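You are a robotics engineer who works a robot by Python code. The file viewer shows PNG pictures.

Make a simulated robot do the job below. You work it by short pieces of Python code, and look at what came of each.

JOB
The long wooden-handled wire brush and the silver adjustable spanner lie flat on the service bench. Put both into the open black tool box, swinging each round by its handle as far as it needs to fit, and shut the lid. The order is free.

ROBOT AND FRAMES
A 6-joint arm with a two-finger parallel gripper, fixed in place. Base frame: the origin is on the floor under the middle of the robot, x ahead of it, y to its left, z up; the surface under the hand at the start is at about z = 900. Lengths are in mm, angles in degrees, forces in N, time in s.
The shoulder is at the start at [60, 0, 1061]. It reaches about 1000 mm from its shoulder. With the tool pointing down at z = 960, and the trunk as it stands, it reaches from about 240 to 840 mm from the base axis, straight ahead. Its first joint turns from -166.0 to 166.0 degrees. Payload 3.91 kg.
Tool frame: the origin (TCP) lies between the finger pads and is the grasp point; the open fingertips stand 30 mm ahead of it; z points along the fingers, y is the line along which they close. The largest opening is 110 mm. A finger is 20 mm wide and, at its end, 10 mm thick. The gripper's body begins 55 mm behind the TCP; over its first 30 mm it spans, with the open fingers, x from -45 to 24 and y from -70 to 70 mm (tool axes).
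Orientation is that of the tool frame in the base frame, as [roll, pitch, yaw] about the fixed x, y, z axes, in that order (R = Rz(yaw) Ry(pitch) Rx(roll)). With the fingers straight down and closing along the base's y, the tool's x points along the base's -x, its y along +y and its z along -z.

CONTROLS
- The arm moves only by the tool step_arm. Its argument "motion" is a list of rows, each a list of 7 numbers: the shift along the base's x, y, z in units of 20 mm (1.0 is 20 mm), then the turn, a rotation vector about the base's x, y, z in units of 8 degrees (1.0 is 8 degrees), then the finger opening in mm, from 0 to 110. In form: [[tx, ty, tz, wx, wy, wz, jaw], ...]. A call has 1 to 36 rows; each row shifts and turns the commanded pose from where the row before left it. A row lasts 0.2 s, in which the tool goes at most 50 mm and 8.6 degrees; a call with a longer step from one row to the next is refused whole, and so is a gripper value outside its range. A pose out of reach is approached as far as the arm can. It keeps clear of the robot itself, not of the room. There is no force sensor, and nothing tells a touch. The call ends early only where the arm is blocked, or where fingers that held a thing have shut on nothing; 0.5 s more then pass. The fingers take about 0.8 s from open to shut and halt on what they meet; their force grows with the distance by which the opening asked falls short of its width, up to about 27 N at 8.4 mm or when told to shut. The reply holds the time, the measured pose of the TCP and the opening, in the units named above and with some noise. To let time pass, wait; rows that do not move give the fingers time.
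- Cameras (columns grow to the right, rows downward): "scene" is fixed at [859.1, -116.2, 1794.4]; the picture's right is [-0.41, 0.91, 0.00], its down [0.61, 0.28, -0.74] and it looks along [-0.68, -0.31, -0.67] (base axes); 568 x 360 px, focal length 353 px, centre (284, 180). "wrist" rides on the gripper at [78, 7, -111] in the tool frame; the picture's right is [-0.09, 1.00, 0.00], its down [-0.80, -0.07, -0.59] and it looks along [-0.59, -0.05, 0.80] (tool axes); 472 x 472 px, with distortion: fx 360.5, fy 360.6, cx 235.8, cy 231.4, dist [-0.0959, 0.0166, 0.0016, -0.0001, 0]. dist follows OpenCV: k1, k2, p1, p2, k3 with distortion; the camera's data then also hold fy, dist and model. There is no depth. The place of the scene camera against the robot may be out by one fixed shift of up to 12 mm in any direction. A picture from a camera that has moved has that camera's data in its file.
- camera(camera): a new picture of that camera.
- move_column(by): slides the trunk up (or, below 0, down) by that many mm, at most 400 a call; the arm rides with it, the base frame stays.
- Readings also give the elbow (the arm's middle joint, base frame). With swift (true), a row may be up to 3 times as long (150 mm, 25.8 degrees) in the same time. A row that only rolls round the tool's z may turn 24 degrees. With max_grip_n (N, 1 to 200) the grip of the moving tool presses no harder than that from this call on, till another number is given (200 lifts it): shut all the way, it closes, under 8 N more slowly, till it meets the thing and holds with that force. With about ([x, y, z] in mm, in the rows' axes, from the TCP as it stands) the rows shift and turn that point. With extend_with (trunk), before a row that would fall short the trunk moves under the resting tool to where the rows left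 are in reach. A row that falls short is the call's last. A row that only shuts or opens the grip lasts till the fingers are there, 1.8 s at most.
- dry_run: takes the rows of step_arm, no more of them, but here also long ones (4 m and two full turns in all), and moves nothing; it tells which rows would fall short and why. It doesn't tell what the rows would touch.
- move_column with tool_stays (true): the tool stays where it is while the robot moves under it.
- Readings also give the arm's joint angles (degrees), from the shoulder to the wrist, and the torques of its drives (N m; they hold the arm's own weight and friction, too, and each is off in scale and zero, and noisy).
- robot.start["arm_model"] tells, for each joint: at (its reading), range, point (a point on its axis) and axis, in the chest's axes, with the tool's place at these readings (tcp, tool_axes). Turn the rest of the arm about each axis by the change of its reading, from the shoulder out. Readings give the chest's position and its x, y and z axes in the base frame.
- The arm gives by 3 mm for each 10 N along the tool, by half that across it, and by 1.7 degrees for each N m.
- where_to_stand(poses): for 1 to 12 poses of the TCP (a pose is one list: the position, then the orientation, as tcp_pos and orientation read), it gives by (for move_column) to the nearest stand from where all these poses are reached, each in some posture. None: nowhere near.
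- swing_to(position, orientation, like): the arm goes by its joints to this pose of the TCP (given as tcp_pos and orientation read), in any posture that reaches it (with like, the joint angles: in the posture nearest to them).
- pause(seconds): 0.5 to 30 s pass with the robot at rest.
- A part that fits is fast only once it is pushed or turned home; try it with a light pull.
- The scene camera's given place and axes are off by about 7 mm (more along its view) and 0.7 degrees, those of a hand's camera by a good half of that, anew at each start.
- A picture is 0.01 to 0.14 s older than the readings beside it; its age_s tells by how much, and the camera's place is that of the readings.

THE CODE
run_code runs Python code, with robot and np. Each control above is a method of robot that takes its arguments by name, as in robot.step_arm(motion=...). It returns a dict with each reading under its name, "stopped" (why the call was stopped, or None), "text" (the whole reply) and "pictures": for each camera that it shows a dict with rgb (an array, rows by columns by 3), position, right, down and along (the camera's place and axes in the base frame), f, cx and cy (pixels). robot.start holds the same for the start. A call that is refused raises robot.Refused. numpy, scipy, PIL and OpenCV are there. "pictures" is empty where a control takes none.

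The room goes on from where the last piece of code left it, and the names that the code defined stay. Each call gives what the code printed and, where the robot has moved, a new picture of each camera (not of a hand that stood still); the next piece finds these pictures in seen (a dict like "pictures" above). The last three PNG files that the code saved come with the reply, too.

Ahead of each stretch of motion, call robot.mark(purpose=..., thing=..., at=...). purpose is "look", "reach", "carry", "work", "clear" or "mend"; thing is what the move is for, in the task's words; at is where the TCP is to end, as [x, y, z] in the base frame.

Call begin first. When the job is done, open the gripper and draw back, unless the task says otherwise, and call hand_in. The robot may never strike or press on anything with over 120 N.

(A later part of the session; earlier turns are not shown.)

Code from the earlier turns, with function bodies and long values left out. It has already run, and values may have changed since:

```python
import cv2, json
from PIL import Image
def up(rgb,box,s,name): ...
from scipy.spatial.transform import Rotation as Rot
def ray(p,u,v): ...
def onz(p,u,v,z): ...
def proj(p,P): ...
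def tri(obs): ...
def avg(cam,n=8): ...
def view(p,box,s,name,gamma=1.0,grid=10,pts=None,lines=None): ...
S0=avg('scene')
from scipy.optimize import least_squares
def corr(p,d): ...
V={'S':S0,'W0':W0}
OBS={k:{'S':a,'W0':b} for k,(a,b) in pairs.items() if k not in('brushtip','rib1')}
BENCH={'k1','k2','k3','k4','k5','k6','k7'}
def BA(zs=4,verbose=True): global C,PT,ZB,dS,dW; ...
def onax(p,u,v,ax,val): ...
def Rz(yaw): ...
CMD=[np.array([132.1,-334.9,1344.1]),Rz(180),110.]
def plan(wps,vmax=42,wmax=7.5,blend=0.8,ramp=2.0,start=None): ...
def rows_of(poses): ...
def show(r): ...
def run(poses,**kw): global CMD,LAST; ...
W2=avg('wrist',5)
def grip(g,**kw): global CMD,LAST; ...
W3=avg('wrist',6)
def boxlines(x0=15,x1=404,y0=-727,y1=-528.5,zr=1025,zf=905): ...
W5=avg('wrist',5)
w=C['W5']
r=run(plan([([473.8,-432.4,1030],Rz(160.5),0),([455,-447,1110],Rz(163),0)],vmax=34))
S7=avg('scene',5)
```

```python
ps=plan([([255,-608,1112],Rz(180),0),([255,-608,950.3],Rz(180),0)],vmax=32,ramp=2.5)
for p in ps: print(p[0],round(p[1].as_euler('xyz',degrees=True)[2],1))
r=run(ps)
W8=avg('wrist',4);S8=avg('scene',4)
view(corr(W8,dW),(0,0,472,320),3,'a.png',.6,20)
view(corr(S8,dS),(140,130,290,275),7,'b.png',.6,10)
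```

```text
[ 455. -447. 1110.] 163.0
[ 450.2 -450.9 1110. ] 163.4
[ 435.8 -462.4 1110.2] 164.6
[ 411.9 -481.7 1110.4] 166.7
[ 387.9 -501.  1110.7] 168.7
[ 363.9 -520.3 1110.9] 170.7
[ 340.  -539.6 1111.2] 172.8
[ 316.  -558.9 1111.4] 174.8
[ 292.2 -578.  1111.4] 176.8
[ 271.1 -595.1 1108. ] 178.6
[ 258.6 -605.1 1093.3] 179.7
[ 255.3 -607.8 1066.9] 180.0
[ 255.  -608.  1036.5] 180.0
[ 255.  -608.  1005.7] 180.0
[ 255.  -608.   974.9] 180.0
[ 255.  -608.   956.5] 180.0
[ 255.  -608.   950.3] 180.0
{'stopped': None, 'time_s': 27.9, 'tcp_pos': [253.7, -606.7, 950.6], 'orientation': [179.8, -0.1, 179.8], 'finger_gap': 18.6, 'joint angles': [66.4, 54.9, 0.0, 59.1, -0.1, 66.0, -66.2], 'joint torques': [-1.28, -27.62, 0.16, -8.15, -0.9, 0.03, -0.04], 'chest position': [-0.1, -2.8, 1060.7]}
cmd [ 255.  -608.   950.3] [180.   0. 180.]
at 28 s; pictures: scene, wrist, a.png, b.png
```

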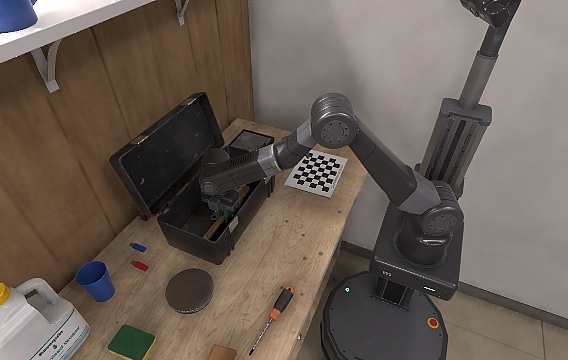

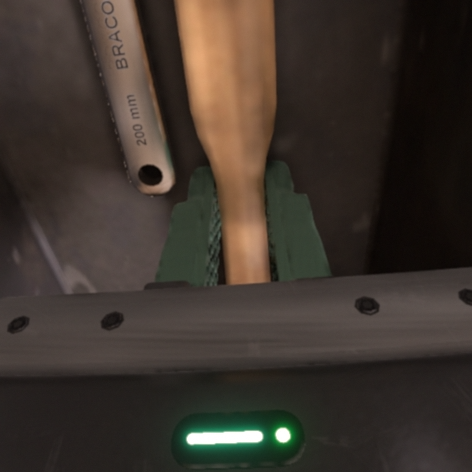

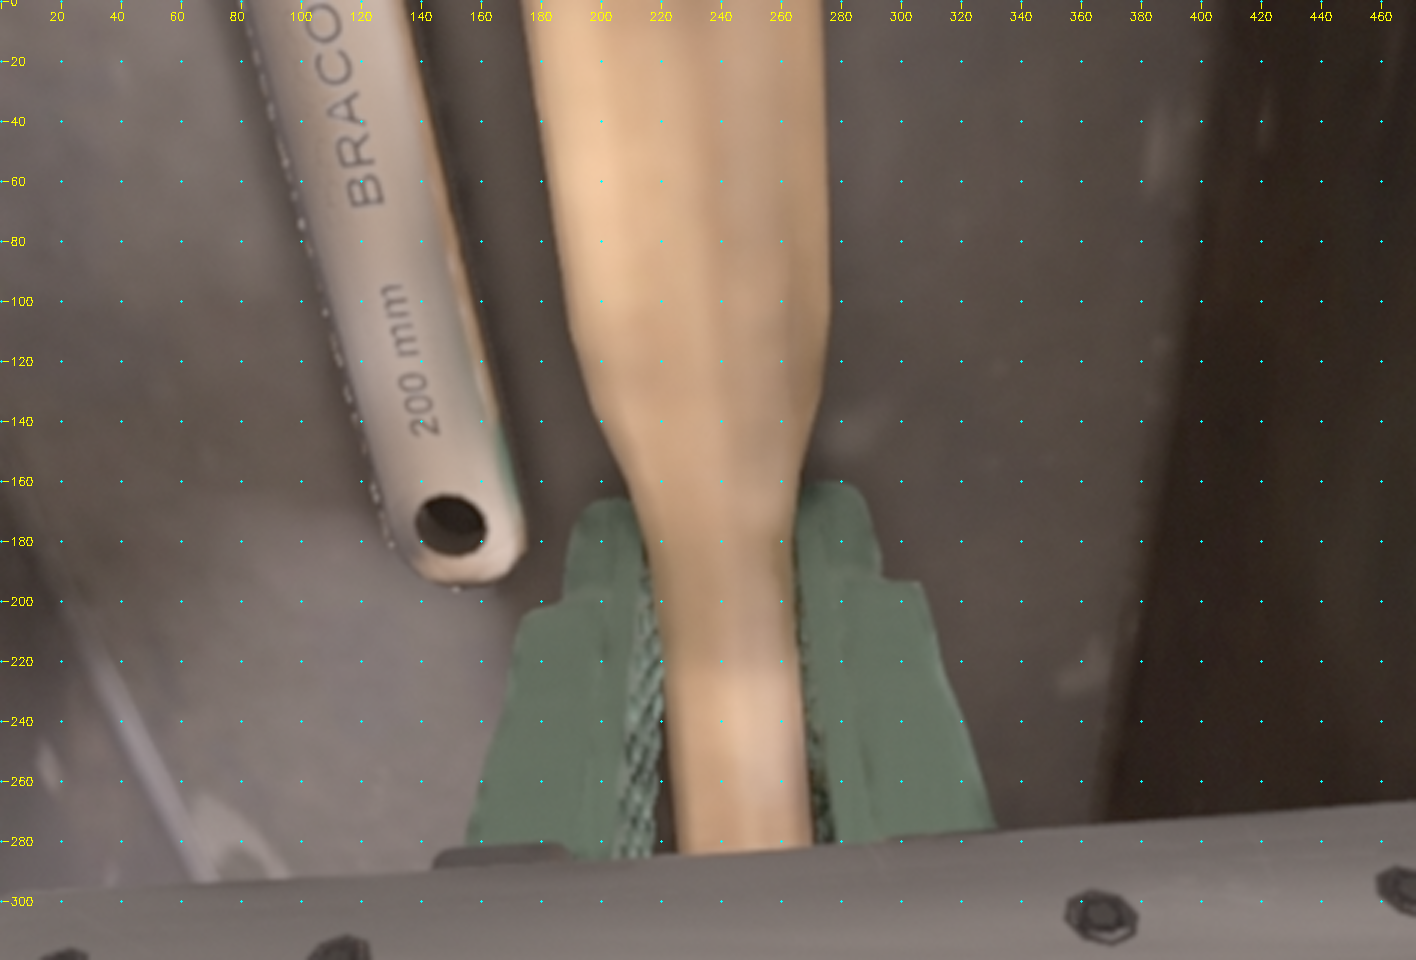

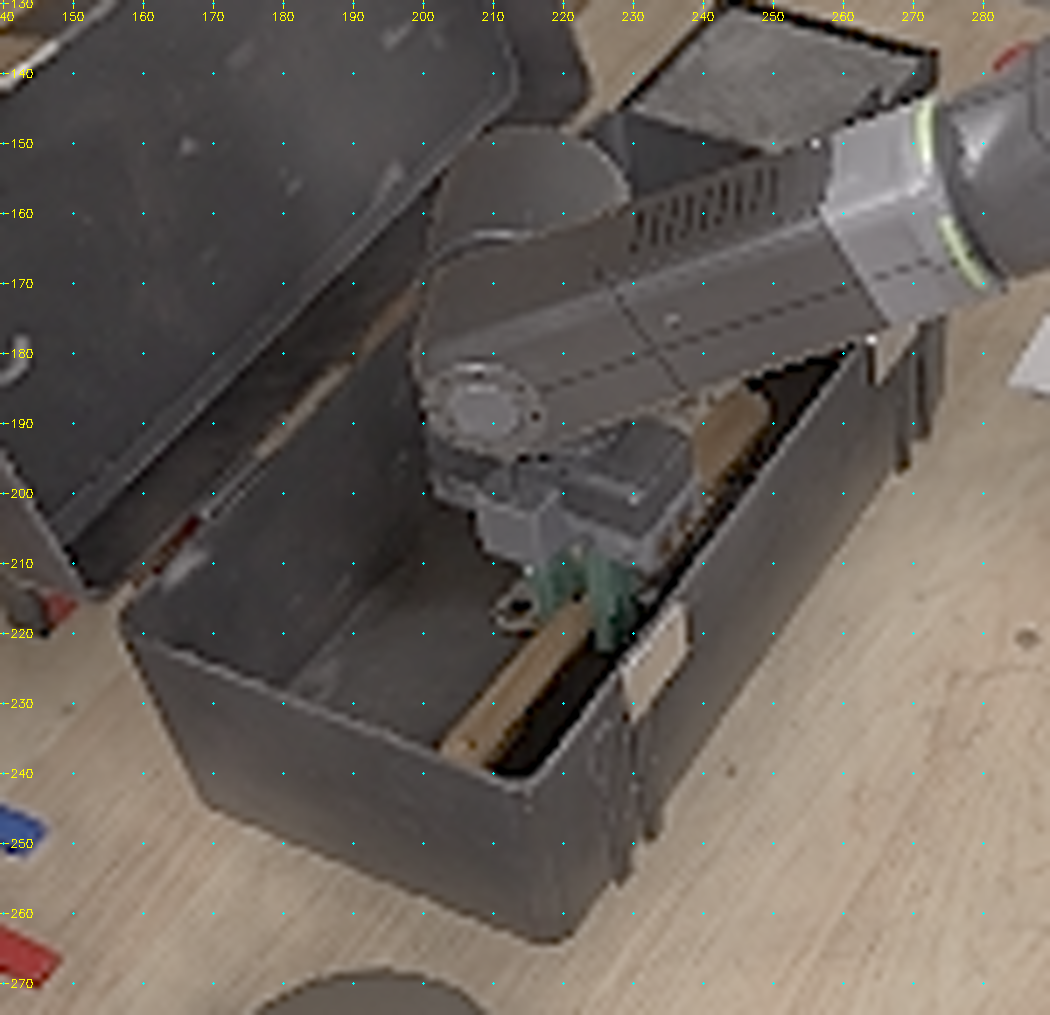

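```python
robot.mark(purpose='clear',thing='wooden-handled wire brush',at=[250,-610,1100])
r=grip(40)
AM=robot.start['arm_model'];J=[0,1,3,4,5,6]
def fk(q,cz=1060.5,allp=False):
    R=Rot.identity();t=np.zeros(3);pts=[]
    for k,j in enumerate(J):
        a=np.array(AM['axis'][j]);p=np.array(AM['point'][j])
        pts.append(R.apply(p)+t+[0,0,cz])
        Rj=Rot.from_rotvec(a/np.linalg.norm(a)*np.radians(q[k]-AM['at'][j]))
        t=t+R.apply(p-Rj.apply(p));R=R*Rj
    P=R.apply(AM['tcp'])+t+[0,0,cz];Rt=R*Rot.from_matrix(np.array(AM['tool_axes']).T)
    return (P,Rt,pts) if allp else (P,Rt)
def ik(P,R,q0,cz=1060.5):
    def f(q):
        p,r_=fk(q,cz);return np.r_[p-P,np.degrees((r_*R.inv()).as_rotvec())*5,(q-q0)*.002]
    s=least_squares(f,q0);return s.x,np.linalg.norm(s.fun[:6])
q=np.array(r['joint angles'])[J];print(fk(q)[0],r['tcp_pos'])
def Rt(th,az=0):  # fingers point toward the wall, th below level
    return Rot.from_euler('x',-(90-th),degrees=True)*Rot.from_euler('y',az,degrees=True)*Rz(180)
print(Rt(60).as_matrix().round(2).tolist())
S=C['S']
for n,uv,x in [('lid rim top R',(118.5,158.5),406),('lid rim bot R',(152.5,216),406),('lid out top R',(108.5,159),402),('lid out bot R',(139,208),402),('lid rim top L',(205,92),14),('lid rim bot L',(224,143),14),('lid out top L',(194,93),18),
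('latchR a',(138,143.3),341),('latchR b',(148,136),297),('latchR c',(129,141),341),('latchL a',(187.5,104.3),120),('latchL b',(196,98.3),75)]:
    print(n,onax(S,*uv,0,x))
for uv in[(157,125),(172,114)]: print(onax(S,*uv,1,-795),onax(S,*uv,2,1228),onax(S,*uv,2,1240))
for z in(1520,1540,1560,1580): print(z,onz(S,0,63,z),onz(S,157,0,z))
H=np.array([-735,1026.])
for X in(210,60):
  qq=q.copy()
  for phi,th in[(108,55),(95,55),(80,52),(65,47),(50,40),(35,33),(20,26),(10,20)]:
    P=np.r_[X,H+205*np.array([np.cos(np.radians(phi)),np.sin(np.radians(phi))])]
    qq,e=ik(P,Rt(th),qq);pts=fk(qq,allp=True)[2];print(phi,th,P,qq,round(e,1),'elbow',pts[2],'wrist',pts[4])
```

```text
{'stopped': None, 'time_s': 28.9, 'tcp_pos': [253.7, -606.7, 950.9], 'orientation': [179.7, 0.0, 179.9], 'finger_gap': 39.4, 'joint angles': [66.4, 54.9, 0.0, 59.0, 0.0, 66.1, -66.2], 'joint torques': [-1.01, -26.49, 0.1, -7.95, -0.88, 0.11, -0.01], 'chest position': [-0.1, -2.6, 1060.7]}
[ 253.6 -604.4  952.4] [253.7, -606.7, 950.9]
[[-1.0, 0.0, 0.0], [0.0, 0.87, -0.5], [-0.0, -0.5, -0.87]]
lid rim top R [ 406.  -788.  1230.1]
lid rim bot R [ 406.  -740.6 1032.4]
lid out top R [ 402.  -834.3 1209.8]
lid out bot R [ 402.  -791.1 1039.8]
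lid rim top L [  14.  -788.9 1224. ]
lid rim bot L [  14.  -740.7 1029.8]
lid out top L [  18.  -832.2 1212.4]
latchR a [ 341.  -779.4 1237. ]
latchR b [ 297.  -785.2 1230.4]
latchR c [ 341.  -810.9 1234.9]
latchL a [ 120.  -779.9 1236.6]
latchL b [  75.  -780.3 1234. ]
[ 246.2 -795.  1233. ] [ 240.7 -801.  1228. ] [ 253.9 -786.6 1240. ]
[ 178.4 -795.  1231. ] [ 174.7 -798.6 1228. ] [ 189.3 -784.3 1240. ]
1520 [ 520.5 -843.  1520. ] [  92.5 -834.9 1520. ]
1540 [ 545.5 -791.1 1540. ] [ 148.1 -783.6 1540. ]
1560 [ 570.5 -739.2 1560. ] [ 203.6 -732.3 1560. ]
1580 [ 595.5 -687.3 1580. ] [ 259.2 -681.  1580. ]
108 55 [ 210.  -798.3 1221. ] [ 72.4  57.9  17.1 -10.5  71.7 -72.1] 0.0 elbow [ 162.7 -320.7 1331.9] wrist [ 209.9 -680.8 1388.9]
95 55 [ 210.  -752.9 1230.2] [ 71.2  48.5  33.3 -11.7  65.1 -69.4] 0.0 elbow [ 153.7 -272.5 1383.1] wrist [ 209.9 -635.3 1398.2]
80 52 [ 210.  -699.4 1227.9] [ 69.3  38.8  52.  -15.5  54.  -64.2] 0.0 elbow [ 141.8 -214.7 1427.1] wrist [ 209.9 -573.2 1389.4]
65 47 [ 210.  -648.4 1211.8] [ 67.2  31.1  70.1 -23.9  40.7 -54.3] 0.0 elbow [ 129.9 -164.1 1454.8] wrist [ 209.9 -508.6 1361.7]
50 40 [ 210.  -603.2 1183. ] [ 66.1  26.1  88.9 -47.2  25.  -29.7] 0.0 elbow [ 118.9 -130.7 1468.9] wrist [ 209.9 -446.2 1314.8]
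35 33 [ 210.  -567.1 1143.6] [  71.8   24.8  104.1 -106.4   15.8   27.2] 0.0 elbow [ 102.8 -127.5 1471.9] wrist [ 210.  -395.1 1255.2]
20 26 [ 210.  -542.4 1096.1] [  75.5   27.8  110.4 -147.7   24.9   66.7] 0.0 elbow [  99.7 -150.3 1464.4] wrist [ 210.  -358.1 1186. ]
10 20 [ 210.  -533.1 1061.6] [  75.6   33.2  113.9 -158.1   38.6   77.6] 0.0 elbow [ 108.5 -186.7 1447.8] wrist [ 210.  -340.5 1131.7]
108 55 [  60.  -798.3 1221. ] [ 84.6  53.8  23.7  -3.3  67.8 -84.3] 0.0 elbow [  90.5 -314.8 1355.3] wrist [  59.9 -680.8 1388.9]
95 55 [  60.  -752.9 1230.2] [ 84.2  45.2  37.7  -3.7  62.3 -83.5] 0.0 elbow [  87.9 -267.7 1399.1] wrist [  59.9 -635.3 1398.2]
80 52 [  60.  -699.4 1227.9] [ 83.6  35.8  55.   -5.   51.5 -81.8] 0.0 elbow [  84.2 -208.8 1438.6] wrist [  59.9 -573.2 1389.4]
65 47 [  60.  -648.4 1211.8] [ 82.8  28.   71.9  -8.   37.6 -78.3] 0.0 elbow [  80.3 -155.6 1463.8] wrist [  59.9 -508.6 1361.7]
50 40 [  60.  -603.2 1183. ] [ 82.1  22.7  89.2 -18.5  19.3 -67.4] 0.0 elbow [  77.  -117.8 1476.6] wrist [  59.9 -446.2 1314.8]
35 33 [  60.  -567.1 1143.6] [ 86.4  21.2 104.4 -55.6   1.2 -32.3] 21.2 elbow [  67.4 -107.6 1479.7] wrist [  49.2 -404.4 1273.3]
20 26 [  60.  -542.4 1096.1] [  81.4   23.3  104.7   33.7  -14.  -119.1] 0.0 elbow [  79.1 -121.8 1475.4] wrist [  59.9 -358.1 1186. ]
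10 20 [  60.  -533.1 1061.6] [  79.6   29.8  112.4   18.   -33.1 -101.7] 0.0 elbow [  91.1 -166.2 1458.8] wrist [  59.9 -340.5 1131.7]
at 29 s; pictures: scene, wrist
```

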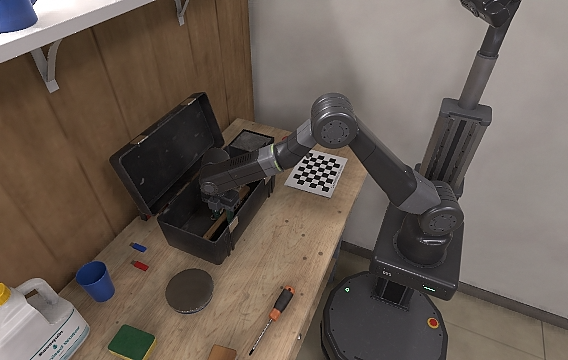

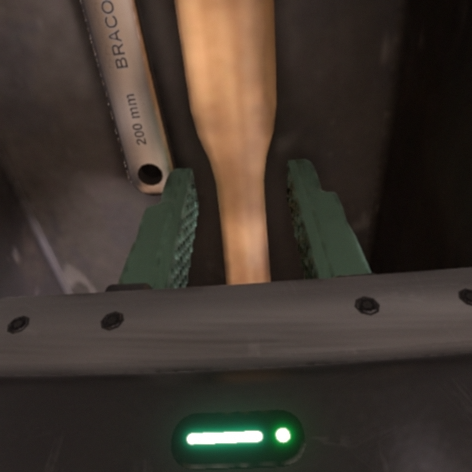

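```python
print(onax(C['S'],217,100,0,151.7))
ps=plan([([248,-612,1090],Rz(180),40),([222,-672,1255],Rt(60),100),([215,-733,1264],Rt(55),110)],vmax=40)
qq=q.copy()
for p in ps:
    qq,e=ik(p[0],p[1],qq)
    print(p[0],round(p[2]),'upper tip',p[0]+p[1].apply([0,-p[2]/2-10,30]),'body',p[0]+p[1].apply([0,70,-55]),qq)
print(robot.dry_run(motion=rows_of(ps))['text'])
robot.mark(purpose='reach',thing='lid of the tool box',at=[215,-790,1200])
r=run(ps)
W9=avg('wrist',6);S9=avg('scene',6)
view(corr(W9,dW),(0,0,472,320),3,'a.png',.6,20)
view(corr(S9,dS),(90,0,290,275),4,'b.png',.6,10)
```

```text
[ 151.7 -644.1 1300.4]
[ 255.  -608.   950.3] 40 upper tip [ 255.  -638.   920.3] body [ 255.  -538.  1005.3] [ 66.4  55.5  58.1   0.   66.4 -66.4]
[ 254.5 -608.3  959.8] 40 upper tip [ 254.5 -638.3  929.8] body [ 254.5 -538.3 1014.8] [ 66.5  54.9  57.7   0.   67.4 -66.5]
[ 253.1 -609.1  988.2] 40 upper tip [ 253.1 -639.1  958.2] body [ 253.1 -539.1 1043.2] [ 66.6  53.   56.4   0.   70.7 -66.6]
[ 251.2 -610.2 1026.1] 40 upper tip [ 251.2 -640.3  996.1] body [ 251.2 -540.2 1081. ] [ 66.8  50.8  54.    0.   75.2 -66.8]
[ 249.  -612.4 1063.7] 41 upper tip [ 249.  -643.3 1034. ] body [ 249.  -541.8 1117.9] [ 67.   48.8  51.4  -0.2  79.2 -67. ]
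[ 245.5 -618.4 1100.5] 47 upper tip [ 245.5 -653.3 1072.5] body [ 245.5 -545.3 1151.4] [ 67.2  46.8  49.4  -1.3  80.9 -67. ]
[ 240.6 -629.1 1136.2] 57 upper tip [ 240.6 -671.6 1112.3] body [ 240.6 -551.7 1180.2] [ 67.3  44.4  48.4  -3.3  79.3 -66.9]
[ 235.1 -641.7 1171.6] 70 upper tip [ 235.1 -692.7 1154.1] body [ 235.1 -559.9 1206.8] [ 67.5  42.2  47.7  -5.8  76.4 -66.8]
[ 229.6 -654.9 1206.4] 82 upper tip [ 229.6 -713.5 1196.9] body [ 229.6 -569.8 1232.3] [ 67.7  40.4  46.7  -8.2  73.3 -66.7]
[ 224.3 -671.8 1236.7] 94 upper tip [ 224.3 -736.2 1235.9] body [ 224.3 -584.4 1253.9] [ 68.1  39.8  44.7 -10.3  70.4 -66.8]
[ 219.4 -698.3 1255.3] 103 upper tip [ 219.4 -766.5 1262. ] body [ 219.4 -609.9 1265.5] [ 69.   41.6  40.3 -11.6  68.7 -67.6]
[ 216.1 -724.  1262.2] 108 upper tip [ 216.1 -794.  1273.5] body [ 216.1 -635.2 1268.4] [ 69.9  44.4  35.2 -12.   68.3 -68.6]
[ 215. -733. 1264.] 110 upper tip [ 215.  -803.5 1276.7] body [ 215.  -644.1 1268.9] [ 70.2  45.6  33.2 -12.1  68.3 -69. ]
every row is in reach
{'stopped': None, 'time_s': 31.8, 'tcp_pos': [212.4, -733.8, 1263.2], 'orientation': [-145.1, 0.2, 179.9], 'finger_gap': 108.1, 'joint angles': [70.2, 44.8, 0.0, 34.4, -12.0, 67.8, -68.9], 'joint torques': [-1.44, -25.53, 0.24, -10.24, -1.26, -0.58, 0.03], 'chest position': [-0.4, -2.7, 1060.7]}
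cmd [ 215. -733. 1264.] [-145.    0. -180.]
at 32 s; pictures: scene, wrist, a.png, b.png
```

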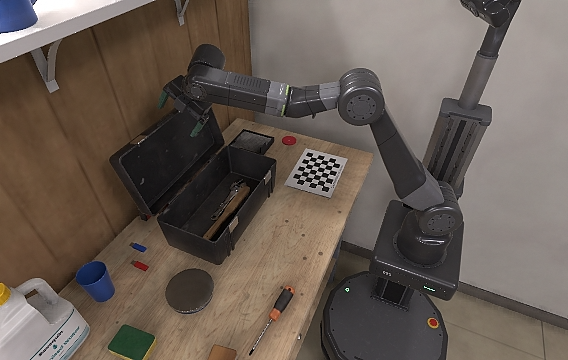

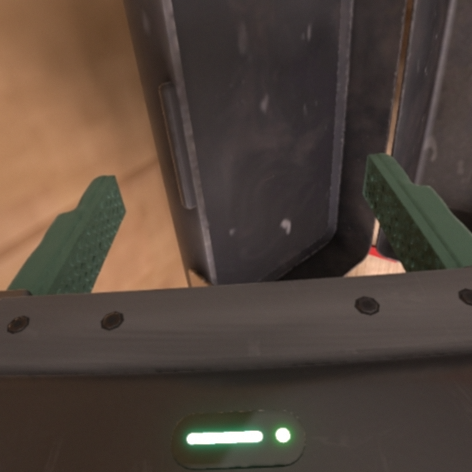

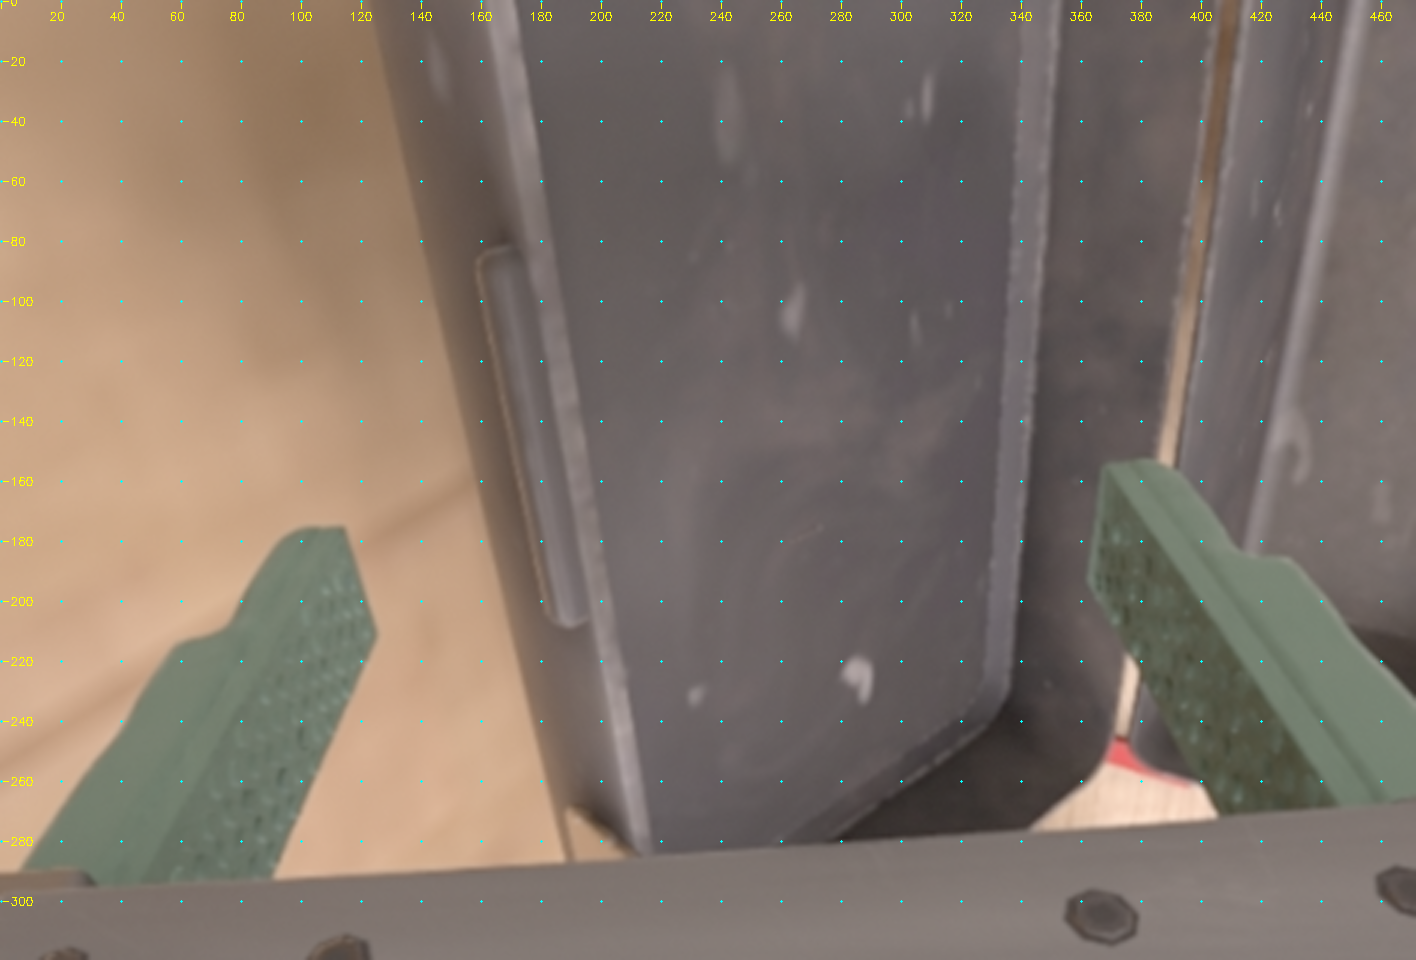

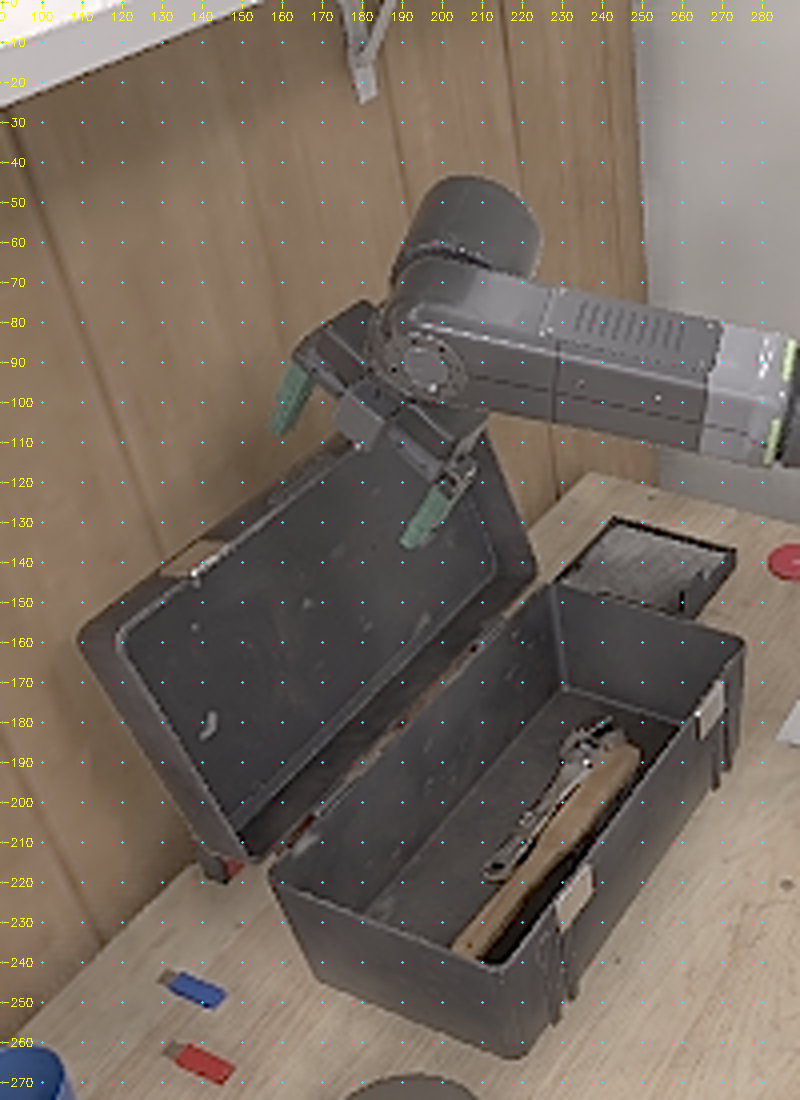

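```python
w=corr(W9,dW);S=C['S'];w3=corr(W3,dW)
for n,a,b in[('spot1',(138.3,156.3),(231.7,231.5)),('spot2',(166.5,150.5),(263.5,106)),('spot3',(142.5,181),(287.5,224)),('tabR',(157.5,124.8),(187,207)),('tabL',(172,114),(164,85))]:
    print(n,*tri([(S,*a),(w,*b)]))
def yz(p,u,v):
    o,d=ray(p,u,v);return o[1:],d[1:]/np.linalg.norm(d[1:])
def isect(L):
    A=np.zeros((2,2));b=np.zeros(2)
    for o,d in L: M=np.eye(2)-np.outer(d,d);A+=M;b+=M@o
    return np.linalg.solve(A,b)
print('rim',isect([yz(S,153,132.5),yz(w,205,230)]),isect([yz(S,180,111),yz(w,177,60)]))
print('back silhouette',isect([yz(S,150,127),yz(w,175,230)]))
print('hinge gap',isect([yz(S,198,172),yz(w,398,80),yz(w3,70,200)]),isect([yz(w,398,80),yz(w3,70,200)]),isect([yz(S,198,172),yz(w,398,80)]))
print('lid hinge edge',isect([yz(w,394.5,80),yz(w3,63.5,200)]),'box edge',isect([yz(w,402,80),yz(w3,77,200)]))
import matplotlib; matplotlib.use('Agg')
```

```text
spot1 [ 317.8 -825.2 1160.3] [0.4, 0.4]
spot2 [ 220.8 -813.2 1117.5] [0.2, 0.2]
spot3 [ 346.2 -807.3 1093.9] [0.6, 0.6]
tabR [ 242.8 -796.7 1231.3] [0.2, 0.2]
tabL [ 174.8 -798.8 1228.4] [0.4, 0.4]
rim [-801.8 1215. ] [-793.9 1222.3]
back silhouette [-1447.5   706.1]
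hinge gap [-736.5 1026.8] [-736.9 1025.5] [-736.5 1027.2]
lid hinge edge [-739.4 1026.8] box edge [-733.9 1024.3]
Traceback (most recent call last):
  File "code21", line 15, in <module>
    import matplotlib; matplotlib.use('Agg')
    ^^^^^^^^^^^^^^^^^
ModuleNotFoundError: No module named 'matplotlib'
at 32 s; pictures: none, as the robot has not moved
```

```python
def canvas(y0,y1,z0,z1,s):
    im=np.full((int((z1-z0)*s),int((y1-y0)*s),3),255,np.uint8)
    f=lambda p:(int(round((p[0]-y0)*s)),int(round((z1-p[1])*s)))
    for y in range(-(-y0//20)*20,y1,20): cv2.line(im,f((y,z0)),f((y,z1)),(225,225,225),1);cv2.putText(im,str(y),(f((y,z1))[0]-15,12),0,.35,(0,0,0),1)
    for z in range(-(-z0//20)*20,z1,20): cv2.line(im,f((y0,z)),f((y1,z)),(225,225,225),1);cv2.putText(im,str(z),(0,f((y0,z))[1]),0,.35,(0,0,0),1)
    return im,f
im,f=canvas(-880,-700,1000,1270,4)
for p,uvs,c in[(S,[(153,132.5),(150,127),(198,172),(164,118),(180,178),(180,174.5)],(255,0,0)),(w,[(202,230),(208,230),(175,230),(170,150),(398,80),(337,80),(347,80)],(0,0,255)),(w3,[(63.5,200),(77,200),(10,260),(28,260)],(0,150,0))]:
    for uv in uvs:
        o,d=yz(p,*uv);cv2.line(im,f(o),f(o+d*1500),c,1)
Image.fromarray(im).save('a.png')
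view(w,(120,50,240,290),5,'b.png',.5,10)
view(S0,(125,95,205,155),14,'c.png',.5,10)
```

```text
at 32 s; pictures: a.png, b.png, c.png
```

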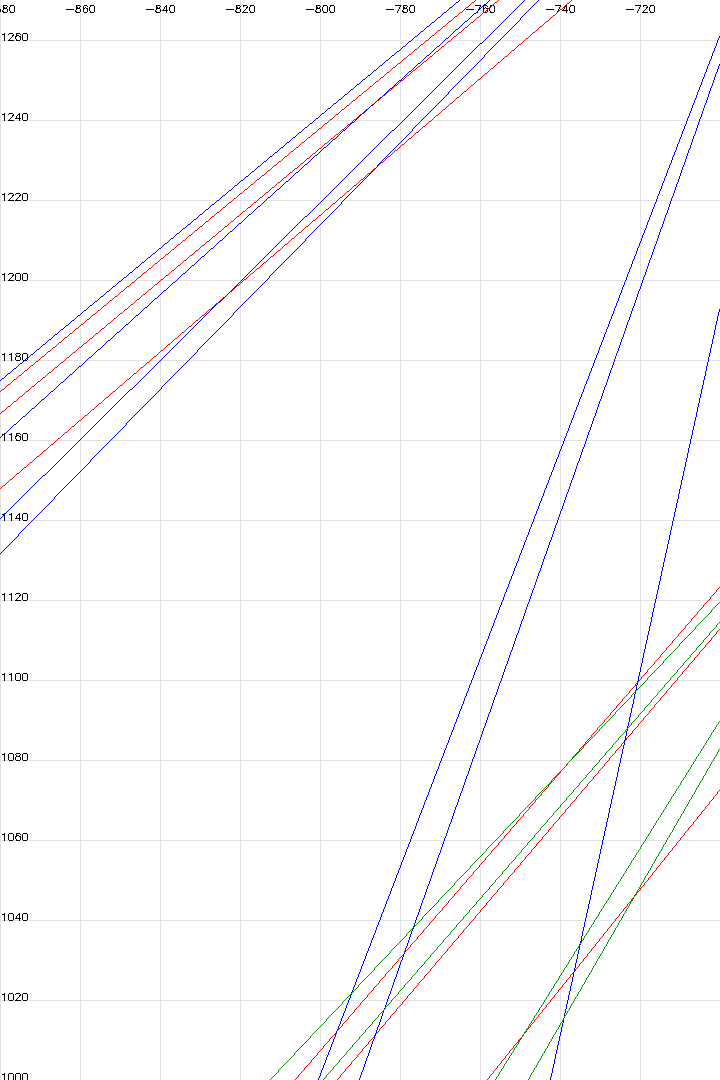

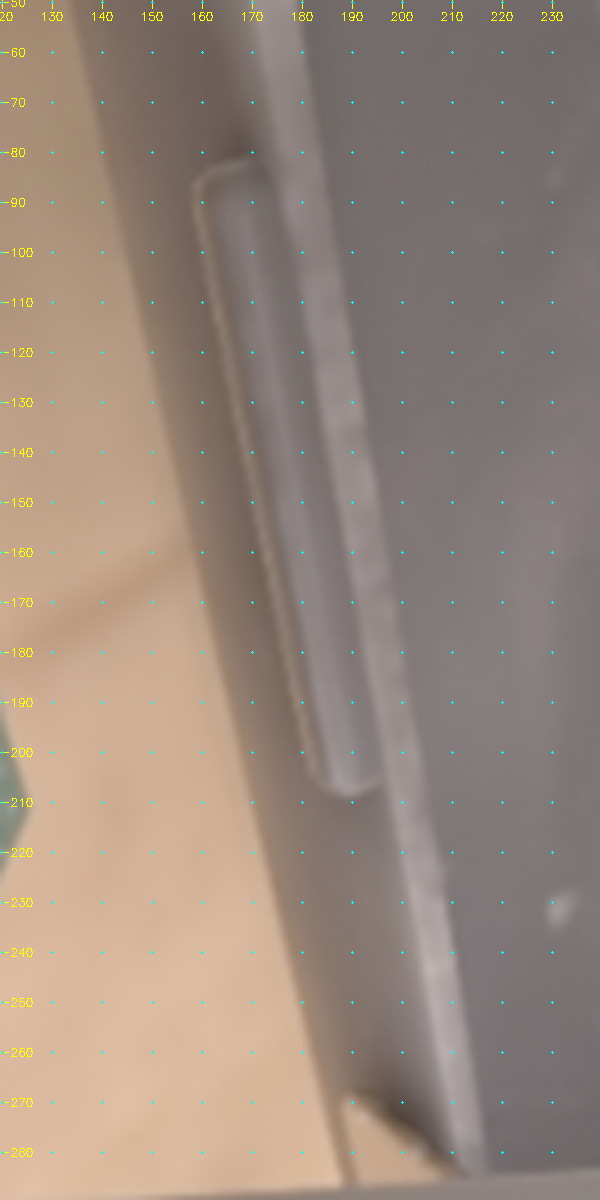

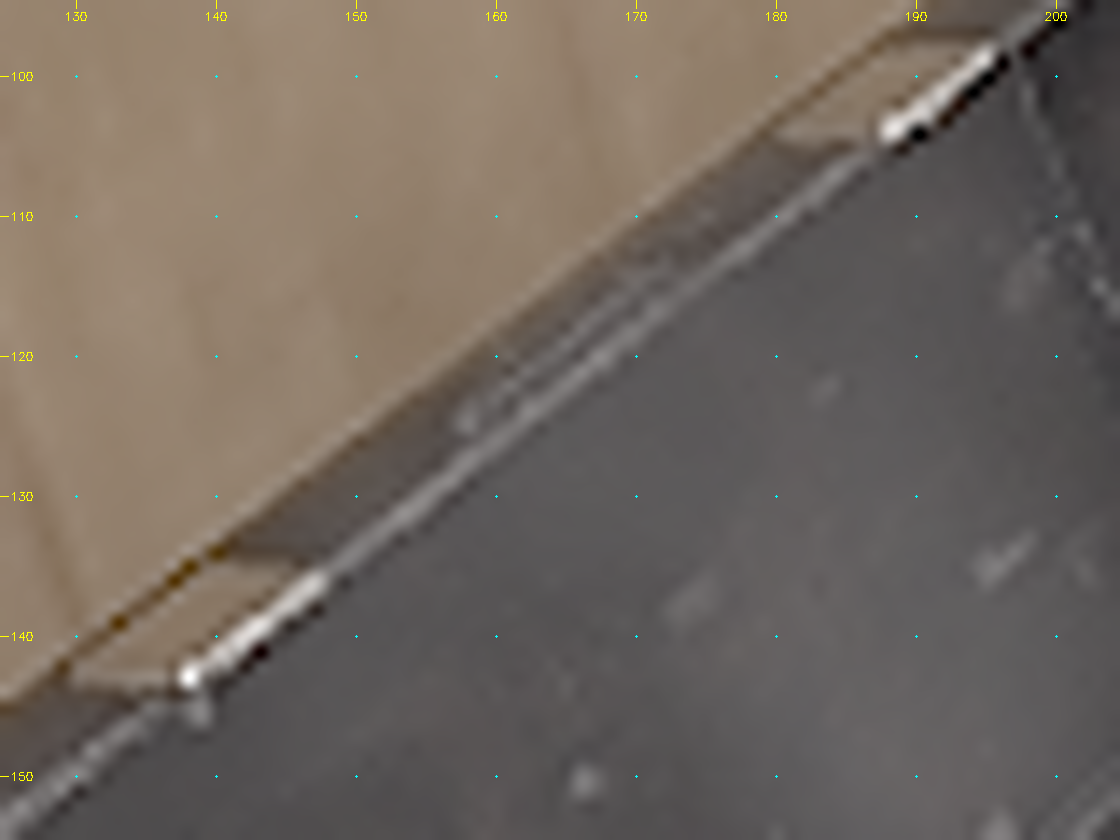

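```python
H=np.array([-736.5,1026.]);XL=210
cs=lambda a:np.array([np.cos(np.radians(a)),np.sin(np.radians(a))])
def lidpt(phi,u,v): return H+u*cs(phi)+v*cs(phi+90)
LID=[(4,0),(207,0),(207,5),(214,5),(214,10),(206.5,10),(204,51),(200,55),(8,55),(4,0)]
def cage(phi,centre=False):
    th=np.interp(phi,[9,50,80,105],[52,56,57,53]);d=-cs(th);n=cs(th-90)
    dA=np.interp(phi,[9,30,55,80,105],[5,1,-6,-22,-38])
    A=lidpt(phi,207,0)
    pts=np.concatenate([np.linspace(lidpt(phi,*a),lidpt(phi,*b),200) for a,b in zip(LID[:-1],LID[1:])])
    sol=pts[200:]
    dd=(sol-A)@d+dA;nn=(sol-A)@n;m=dd<=30
    lo,hi=nn[m].min(),nn[m].max()
    gap=max(62,hi-lo+np.interp(phi,[9,40,60],[12,12,7]))
    k=np.interp(phi,[50,65],[0,1])
    c=k*(lo+gap/2)+(1-k)*(hi-gap/2)
    if centre: c=(lo+hi)/2
    return [np.r_[XL,A-dA*d+c*n],Rt(th),float(gap)]
def drawhand(im,f,p,c):
    g=p[2]/2
    for poly in([(g,30),(g+10,30),(g+10,5),(g+15,5),(g+15,-55),(g,-55),(g,30)],[(-g,30),(-g-10,30),(-g-10,5),(-g-15,5),(-g-15,-55),(-g,-55),(-g,30)],[(-62,-55),(62,-55),(62,-90),(-62,-90),(-62,-55)]):
        Q=[f((p[0]+p[1].apply([0,a,b]))[1:]) for a,b in poly];cv2.polylines(im,[np.array(Q)],False,c,1)
im,f=canvas(-920,-420,980,1360,2.5)
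cv2.rectangle(im,f((-733,1025)),f((-529.5,900)),(0,0,0),1)
qq=np.array(r['joint angles'])[J]
p=cage(105,True);qq,e=ik(p[0],p[1],qq);print('in',p[0],qq,e);drawhand(im,f,p,(150,150,150))
for i,phi in enumerate([105,95,85,75,65,55,45,35,25,17,9]):
    p=cage(phi);qq,e=ik(p[0],p[1],qq);print(phi,p[0],round(p[2],1),qq,round(e,1),'low tip',p[0]+p[1].apply([0,p[2]/2,30]))
    if phi in(105,75,45,9):
        c=[(255,0,0),(0,140,0),(0,0,255),(200,0,200)][[105,75,45,9].index(phi)]
        drawhand(im,f,p,c);cv2.polylines(im,[np.array([f(lidpt(phi,*a)) for a in LID])],False,c,1)
Image.fromarray(im).save('a.png')
pin=cage(105,True);pre=pin[0]-pin[1].apply([0,0,62])
ps=plan([(pre,pin[1],88),(pin[0],pin[1],62)],vmax=20)
for p in ps: print(p[0],round(p[2]),[ (p[1].inv().apply(np.r_[XL,lidpt(105,*a)]-p[0]))[1:] for a in[(207,0),(214,10),(203,54)]])
print(robot.dry_run(motion=rows_of(ps))['text'])
```

```text
in [ 210.  -824.5 1204.3] [ 72.9  62.6  11.  -10.8  71.  -72.6] 0.00011874864090817711
105 [ 210.  -811.4 1194.4] 62.0 [ 72.6  58.7  20.4 -11.4  65.6 -71.1] 0.0 low tip [ 210.  -804.7 1151.8]
95 [ 210.  -778.  1210.1] 62.0 [ 71.8  52.8  28.6 -11.5  65.  -70.1] 0.0 low tip [ 210.  -770.1 1167.7]
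85 [ 210. -744. 1219.] 62.0 [ 71.   47.5  36.4 -11.6  64.2 -68.9] 0.0 low tip [ 210.  -734.9 1176.8]
75 [ 210.  -709.2 1220.6] 62.0 [ 70.   42.2  45.3 -12.2  61.5 -67.2] 0.0 low tip [ 210.  -699.6 1178.6]
65 [ 210.  -674.5 1215.6] 62.0 [ 68.9  37.2  54.8 -13.7  57.1 -64.6] 0.0 low tip [ 210.  -665.2 1173.5]
55 [ 210.  -645.4 1206.9] 64.0 [ 67.8  33.4  62.6 -15.2  53.2 -62. ] 0.0 low tip [ 210.  -635.5 1164.1]
45 [ 210.  -621.9 1190.3] 72.8 [ 66.8  30.7  69.9 -17.3  48.4 -58.8] 0.0 low tip [ 210.  -608.9 1145. ]
35 [ 210.  -600.2 1167.9] 81.0 [ 65.8  28.8  77.5 -20.5  42.6 -54.5] 0.0 low tip [ 210.  -584.6 1120. ]
25 [ 210.  -583.7 1141.6] 89.5 [ 65.1  28.1  84.1 -24.7  36.6 -49.2] 0.0 low tip [ 210.  -565.6 1090.9]
17 [ 210.  -575.6 1119.1] 98.5 [ 64.9  28.5  88.6 -29.1  31.8 -44.1] 0.0 low tip [ 210.  -554.6 1065.4]
9 [ 210.  -572.  1095.9] 111.4 [ 65.   29.7  92.3 -34.9  27.1 -38. ] 0.0 low tip [ 210.  -546.6 1038. ]
[ 215. -733. 1264.] 110 [array([-24.9,  63.9]), array([-36.7,  67.1]), array([-56.6, 107.8])]
[ 214.6 -737.8 1263.1] 108 [array([-21.3,  60.5]), array([-33.1,  63.7]), array([-52.8, 104.5])]
[ 213.2 -752.1 1260.4] 102 [array([-10.7,  50.1]), array([-22.5,  53.4]), array([-41.8,  94.4])]
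[ 211.6 -770.8 1256.1] 94 [array([ 2.4, 35.7]), array([-9.3, 39.1]), array([-28.2,  80.3])]
[ 210.4 -787.4 1248.3] 87 [array([11.2, 19.5]), array([-0.5, 23. ]), array([-19. ,  64.4])]
[ 210.  -800.8 1235.3] 78 [array([14.2,  1. ]), array([2.5, 4.6]), array([-15.9,  46. ])]
[ 210.  -812.8 1220. ] 70 [array([ 14.5, -18.4]), array([  2.8, -14.9]), array([-15.6,  26.6])]
[ 210.  -821.6 1208.2] 64 [array([ 14.5, -33.1]), array([  2.8, -29.5]), array([-15.6,  11.9])]
[ 210.  -824.5 1204.3] 62 [array([ 14.5, -38. ]), array([  2.8, -34.4]), array([-15.6,   7. ])]
every row is in reach
at 32 s; pictures: scene, wrist, a.png
```

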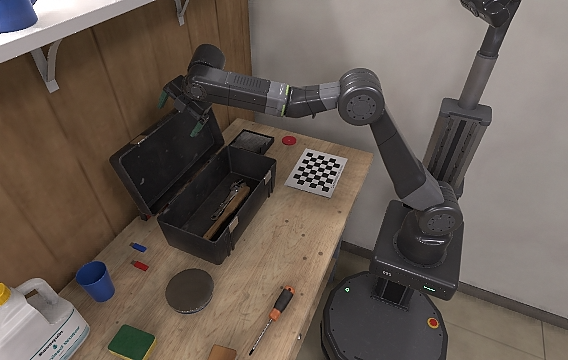

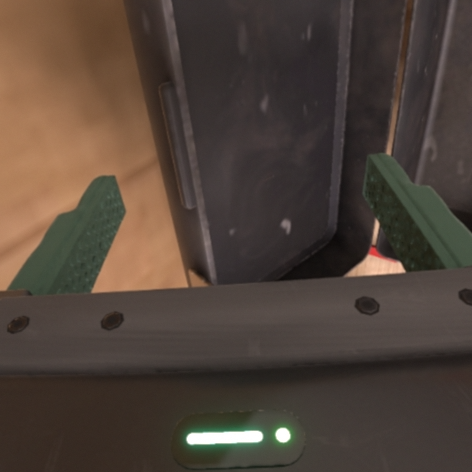

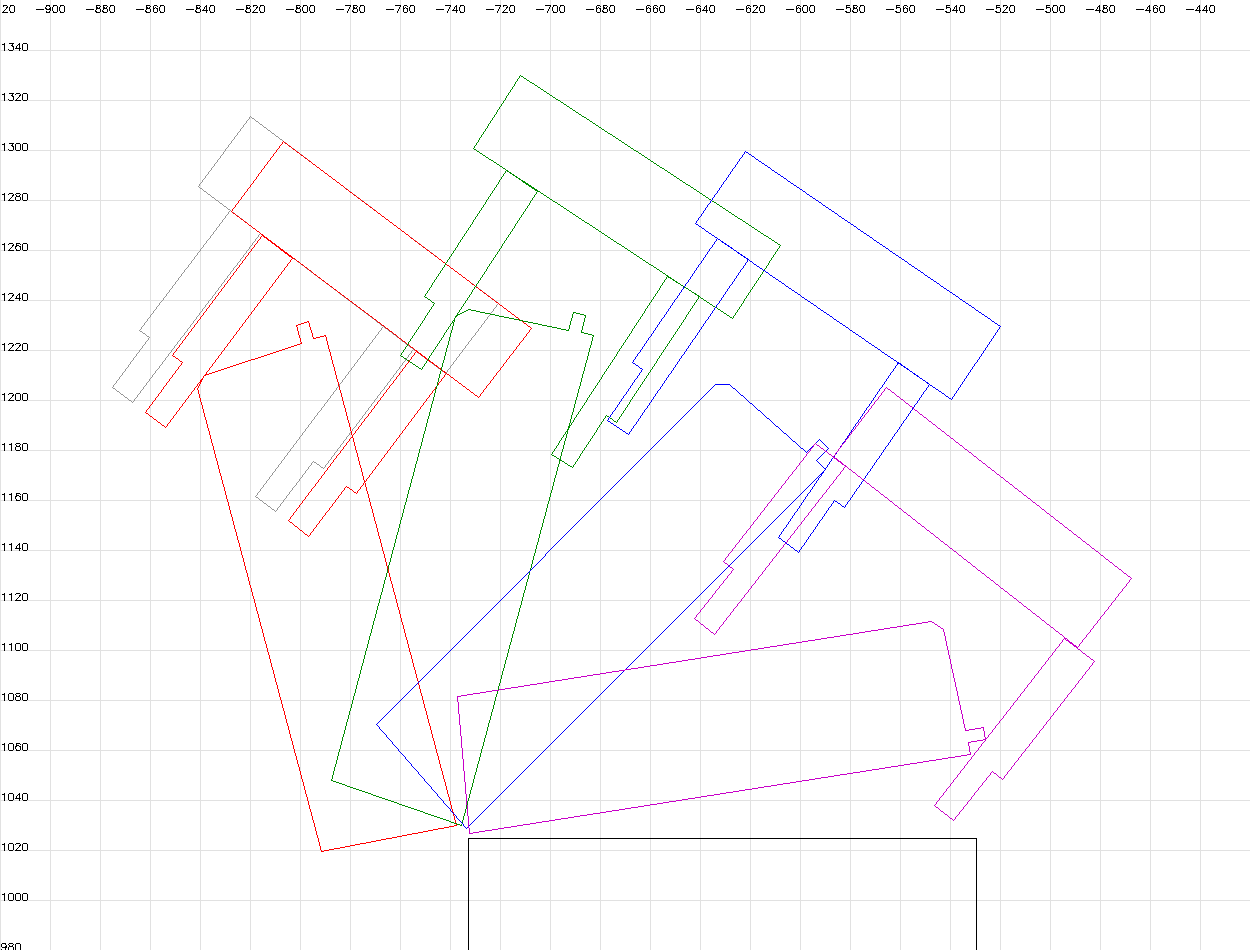

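```python
pin=cage(105);pre=pin[0]-pin[1].apply([0,0,55])
ps=plan([(pre,pin[1],96),(pin[0],pin[1],84)],vmax=20)
robot.mark(purpose='reach',thing='lid of the tool box',at=pin[0].tolist())
r=run(ps)
W10=avg('wrist',4);S10=avg('scene',4)
def lidlines(phi): return [[np.r_[14,lidpt(phi,*a)],np.r_[406,lidpt(phi,*a)]] for a in[(207,0),(203,54)]]+[[np.r_[406,lidpt(phi,*a)] for a in [(4,0),(207,0),(203,54),(8,55),(4,0)]]]
view(corr(W10,dW),(0,0,472,320),3,'a.png',.6,20,lines=lidlines(105))
view(corr(S10,dS),(90,40,290,275),5,'b.png',.6,10,lines=lidlines(105))
```

```text
{'stopped': None, 'time_s': 34.4, 'tcp_pos': [209.3, -809.1, 1193.9], 'orientation': [-143.0, 0.2, 179.9], 'finger_gap': 85.1, 'joint angles': [72.4, 57.3, 0.0, 23.1, -11.5, 64.2, -70.6], 'joint torques': [-1.35, -29.02, 0.11, -10.28, -1.21, -0.56, 0.02], 'chest position': [-0.3, -3.0, 1060.7]}
cmd [ 210.  -811.4 1194.4] [-143.    0. -180.]
at 34 s; pictures: scene, wrist, a.png, b.png
```

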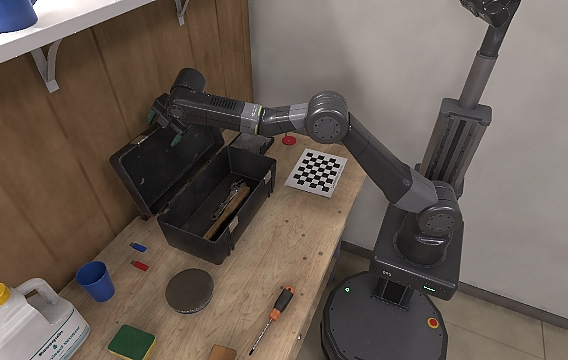

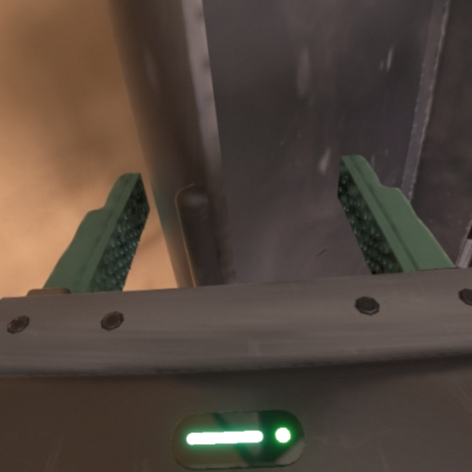

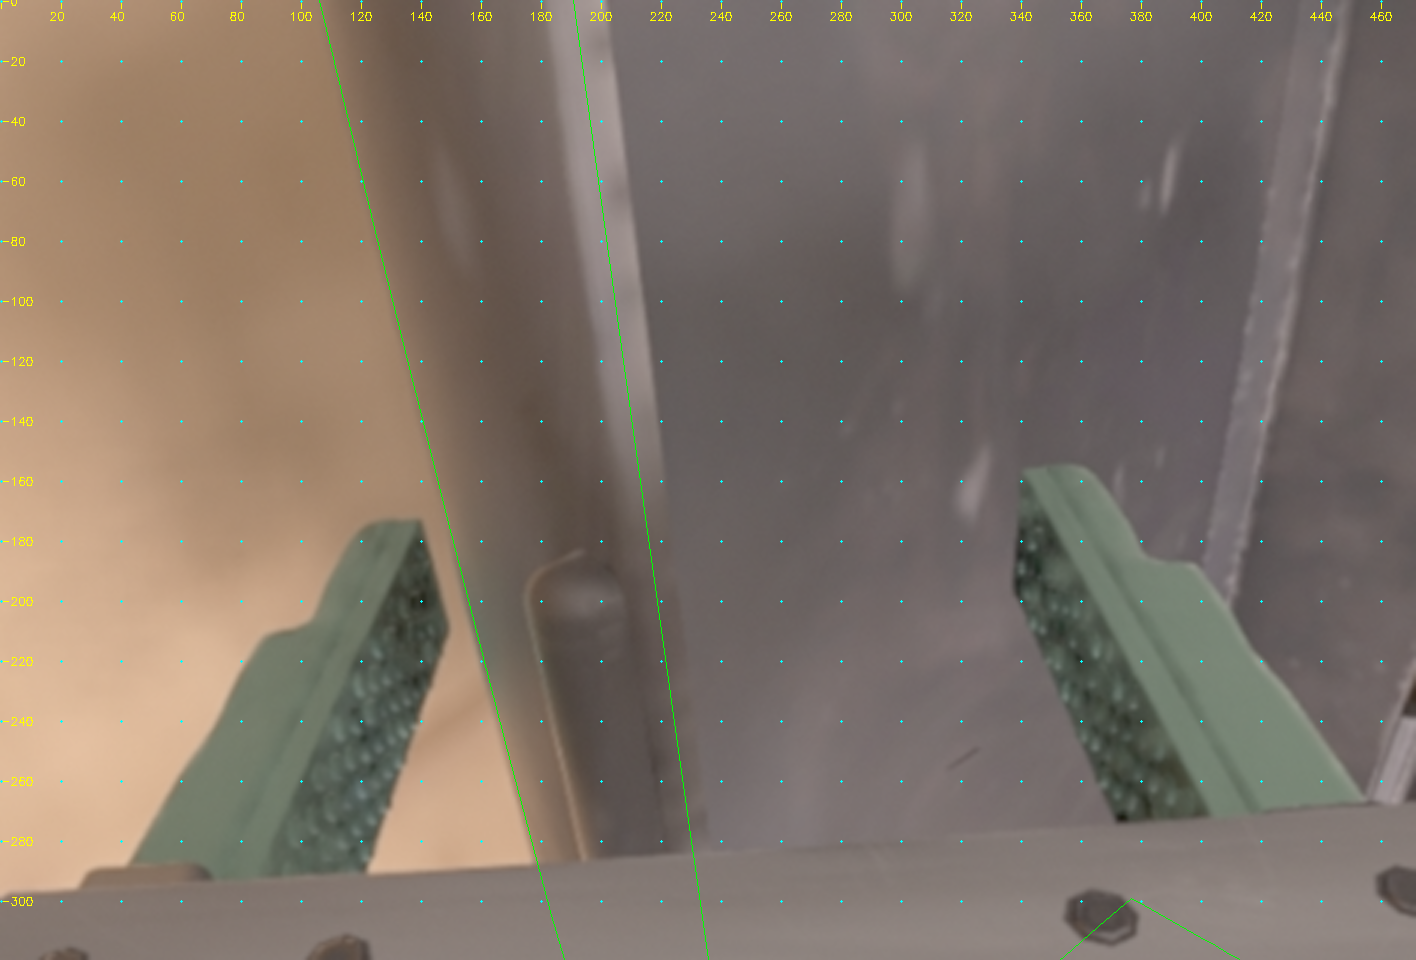

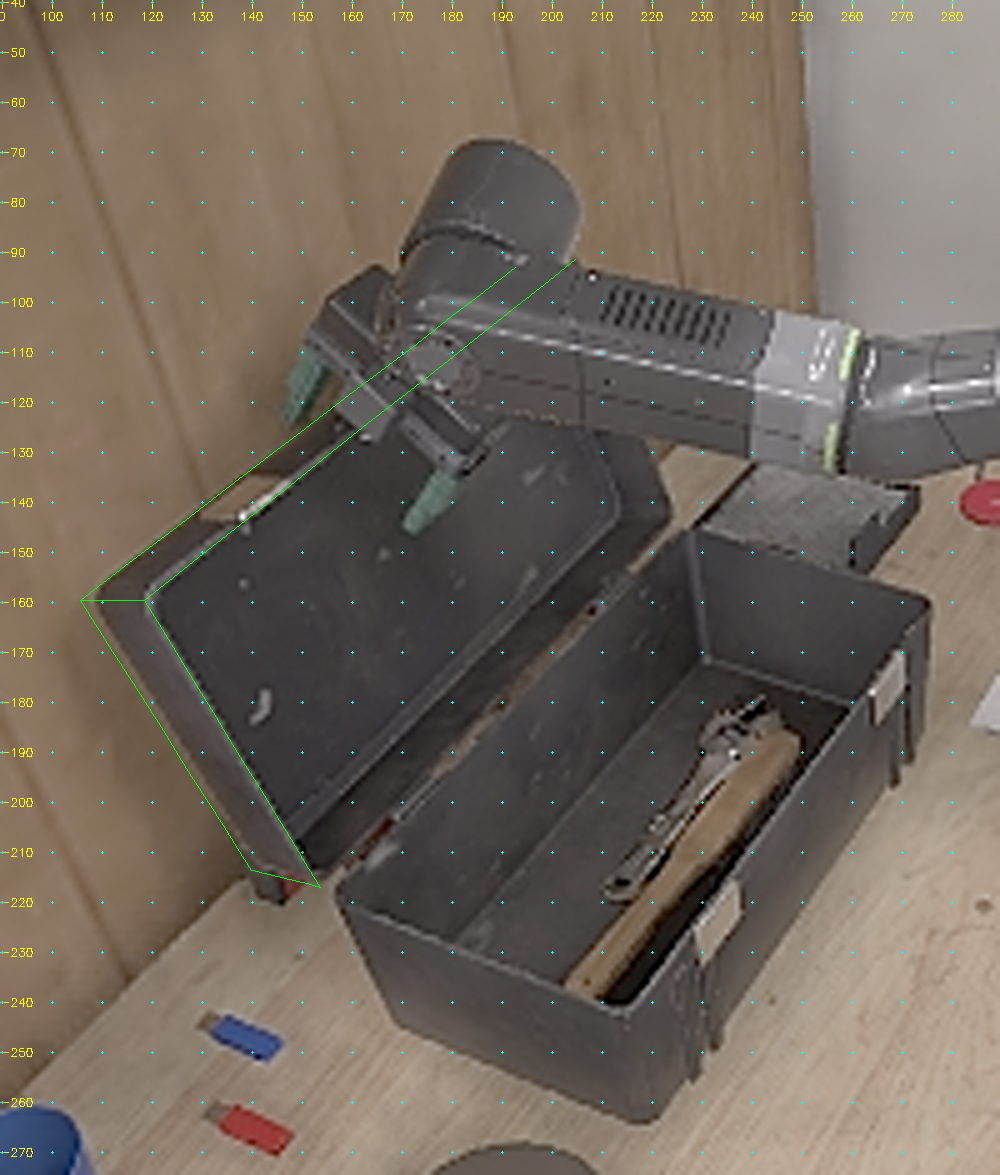

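```python
def arc(a,b,step,ramp=2.5):
    n=int(np.ceil(abs(a-b)/step+ramp));k=np.arange(n)+.5
    v=np.minimum(1,np.minimum(k,n-k)/ramp);s=np.cumsum(v);return a+(b-a)*s/s[-1]
ps=[CMD]
for phi in arc(105,48,4.5):
    p=cage(phi);p[0]=p[0]+np.array([0,-1.5,0])*min(1,(105-phi)/10);ps.append(p)
robot.mark(purpose='work',thing='lid of the tool box',at=[210,-545,1092])
r=run(ps,max_grip_n=15)
W11=avg('wrist',4);S11=avg('scene',4)
view(corr(W11,dW),(0,0,472,320),3,'a.png',.6,20,lines=lidlines(48))
view(corr(S11,dS),(110,60,310,275),5,'b.png',.6,10,lines=lidlines(48))
```

```text
{'stopped': None, 'time_s': 37.9, 'tcp_pos': [208.4, -627.8, 1194.4], 'orientation': [-146.0, 0.1, -179.8], 'finger_gap': 70.8, 'joint angles': [67.0, 31.0, 0.0, 68.2, -16.4, 50.0, -60.1], 'joint torques': [-0.77, -19.63, -0.16, -10.3, -1.22, -0.69, 0.0], 'chest position': [1.2, -2.5, 1062.0]}
cmd [ 210.  -630.8 1196.2] [-145.8    0.  -180. ]
at 38 s; pictures: scene, wrist, a.png, b.png
```

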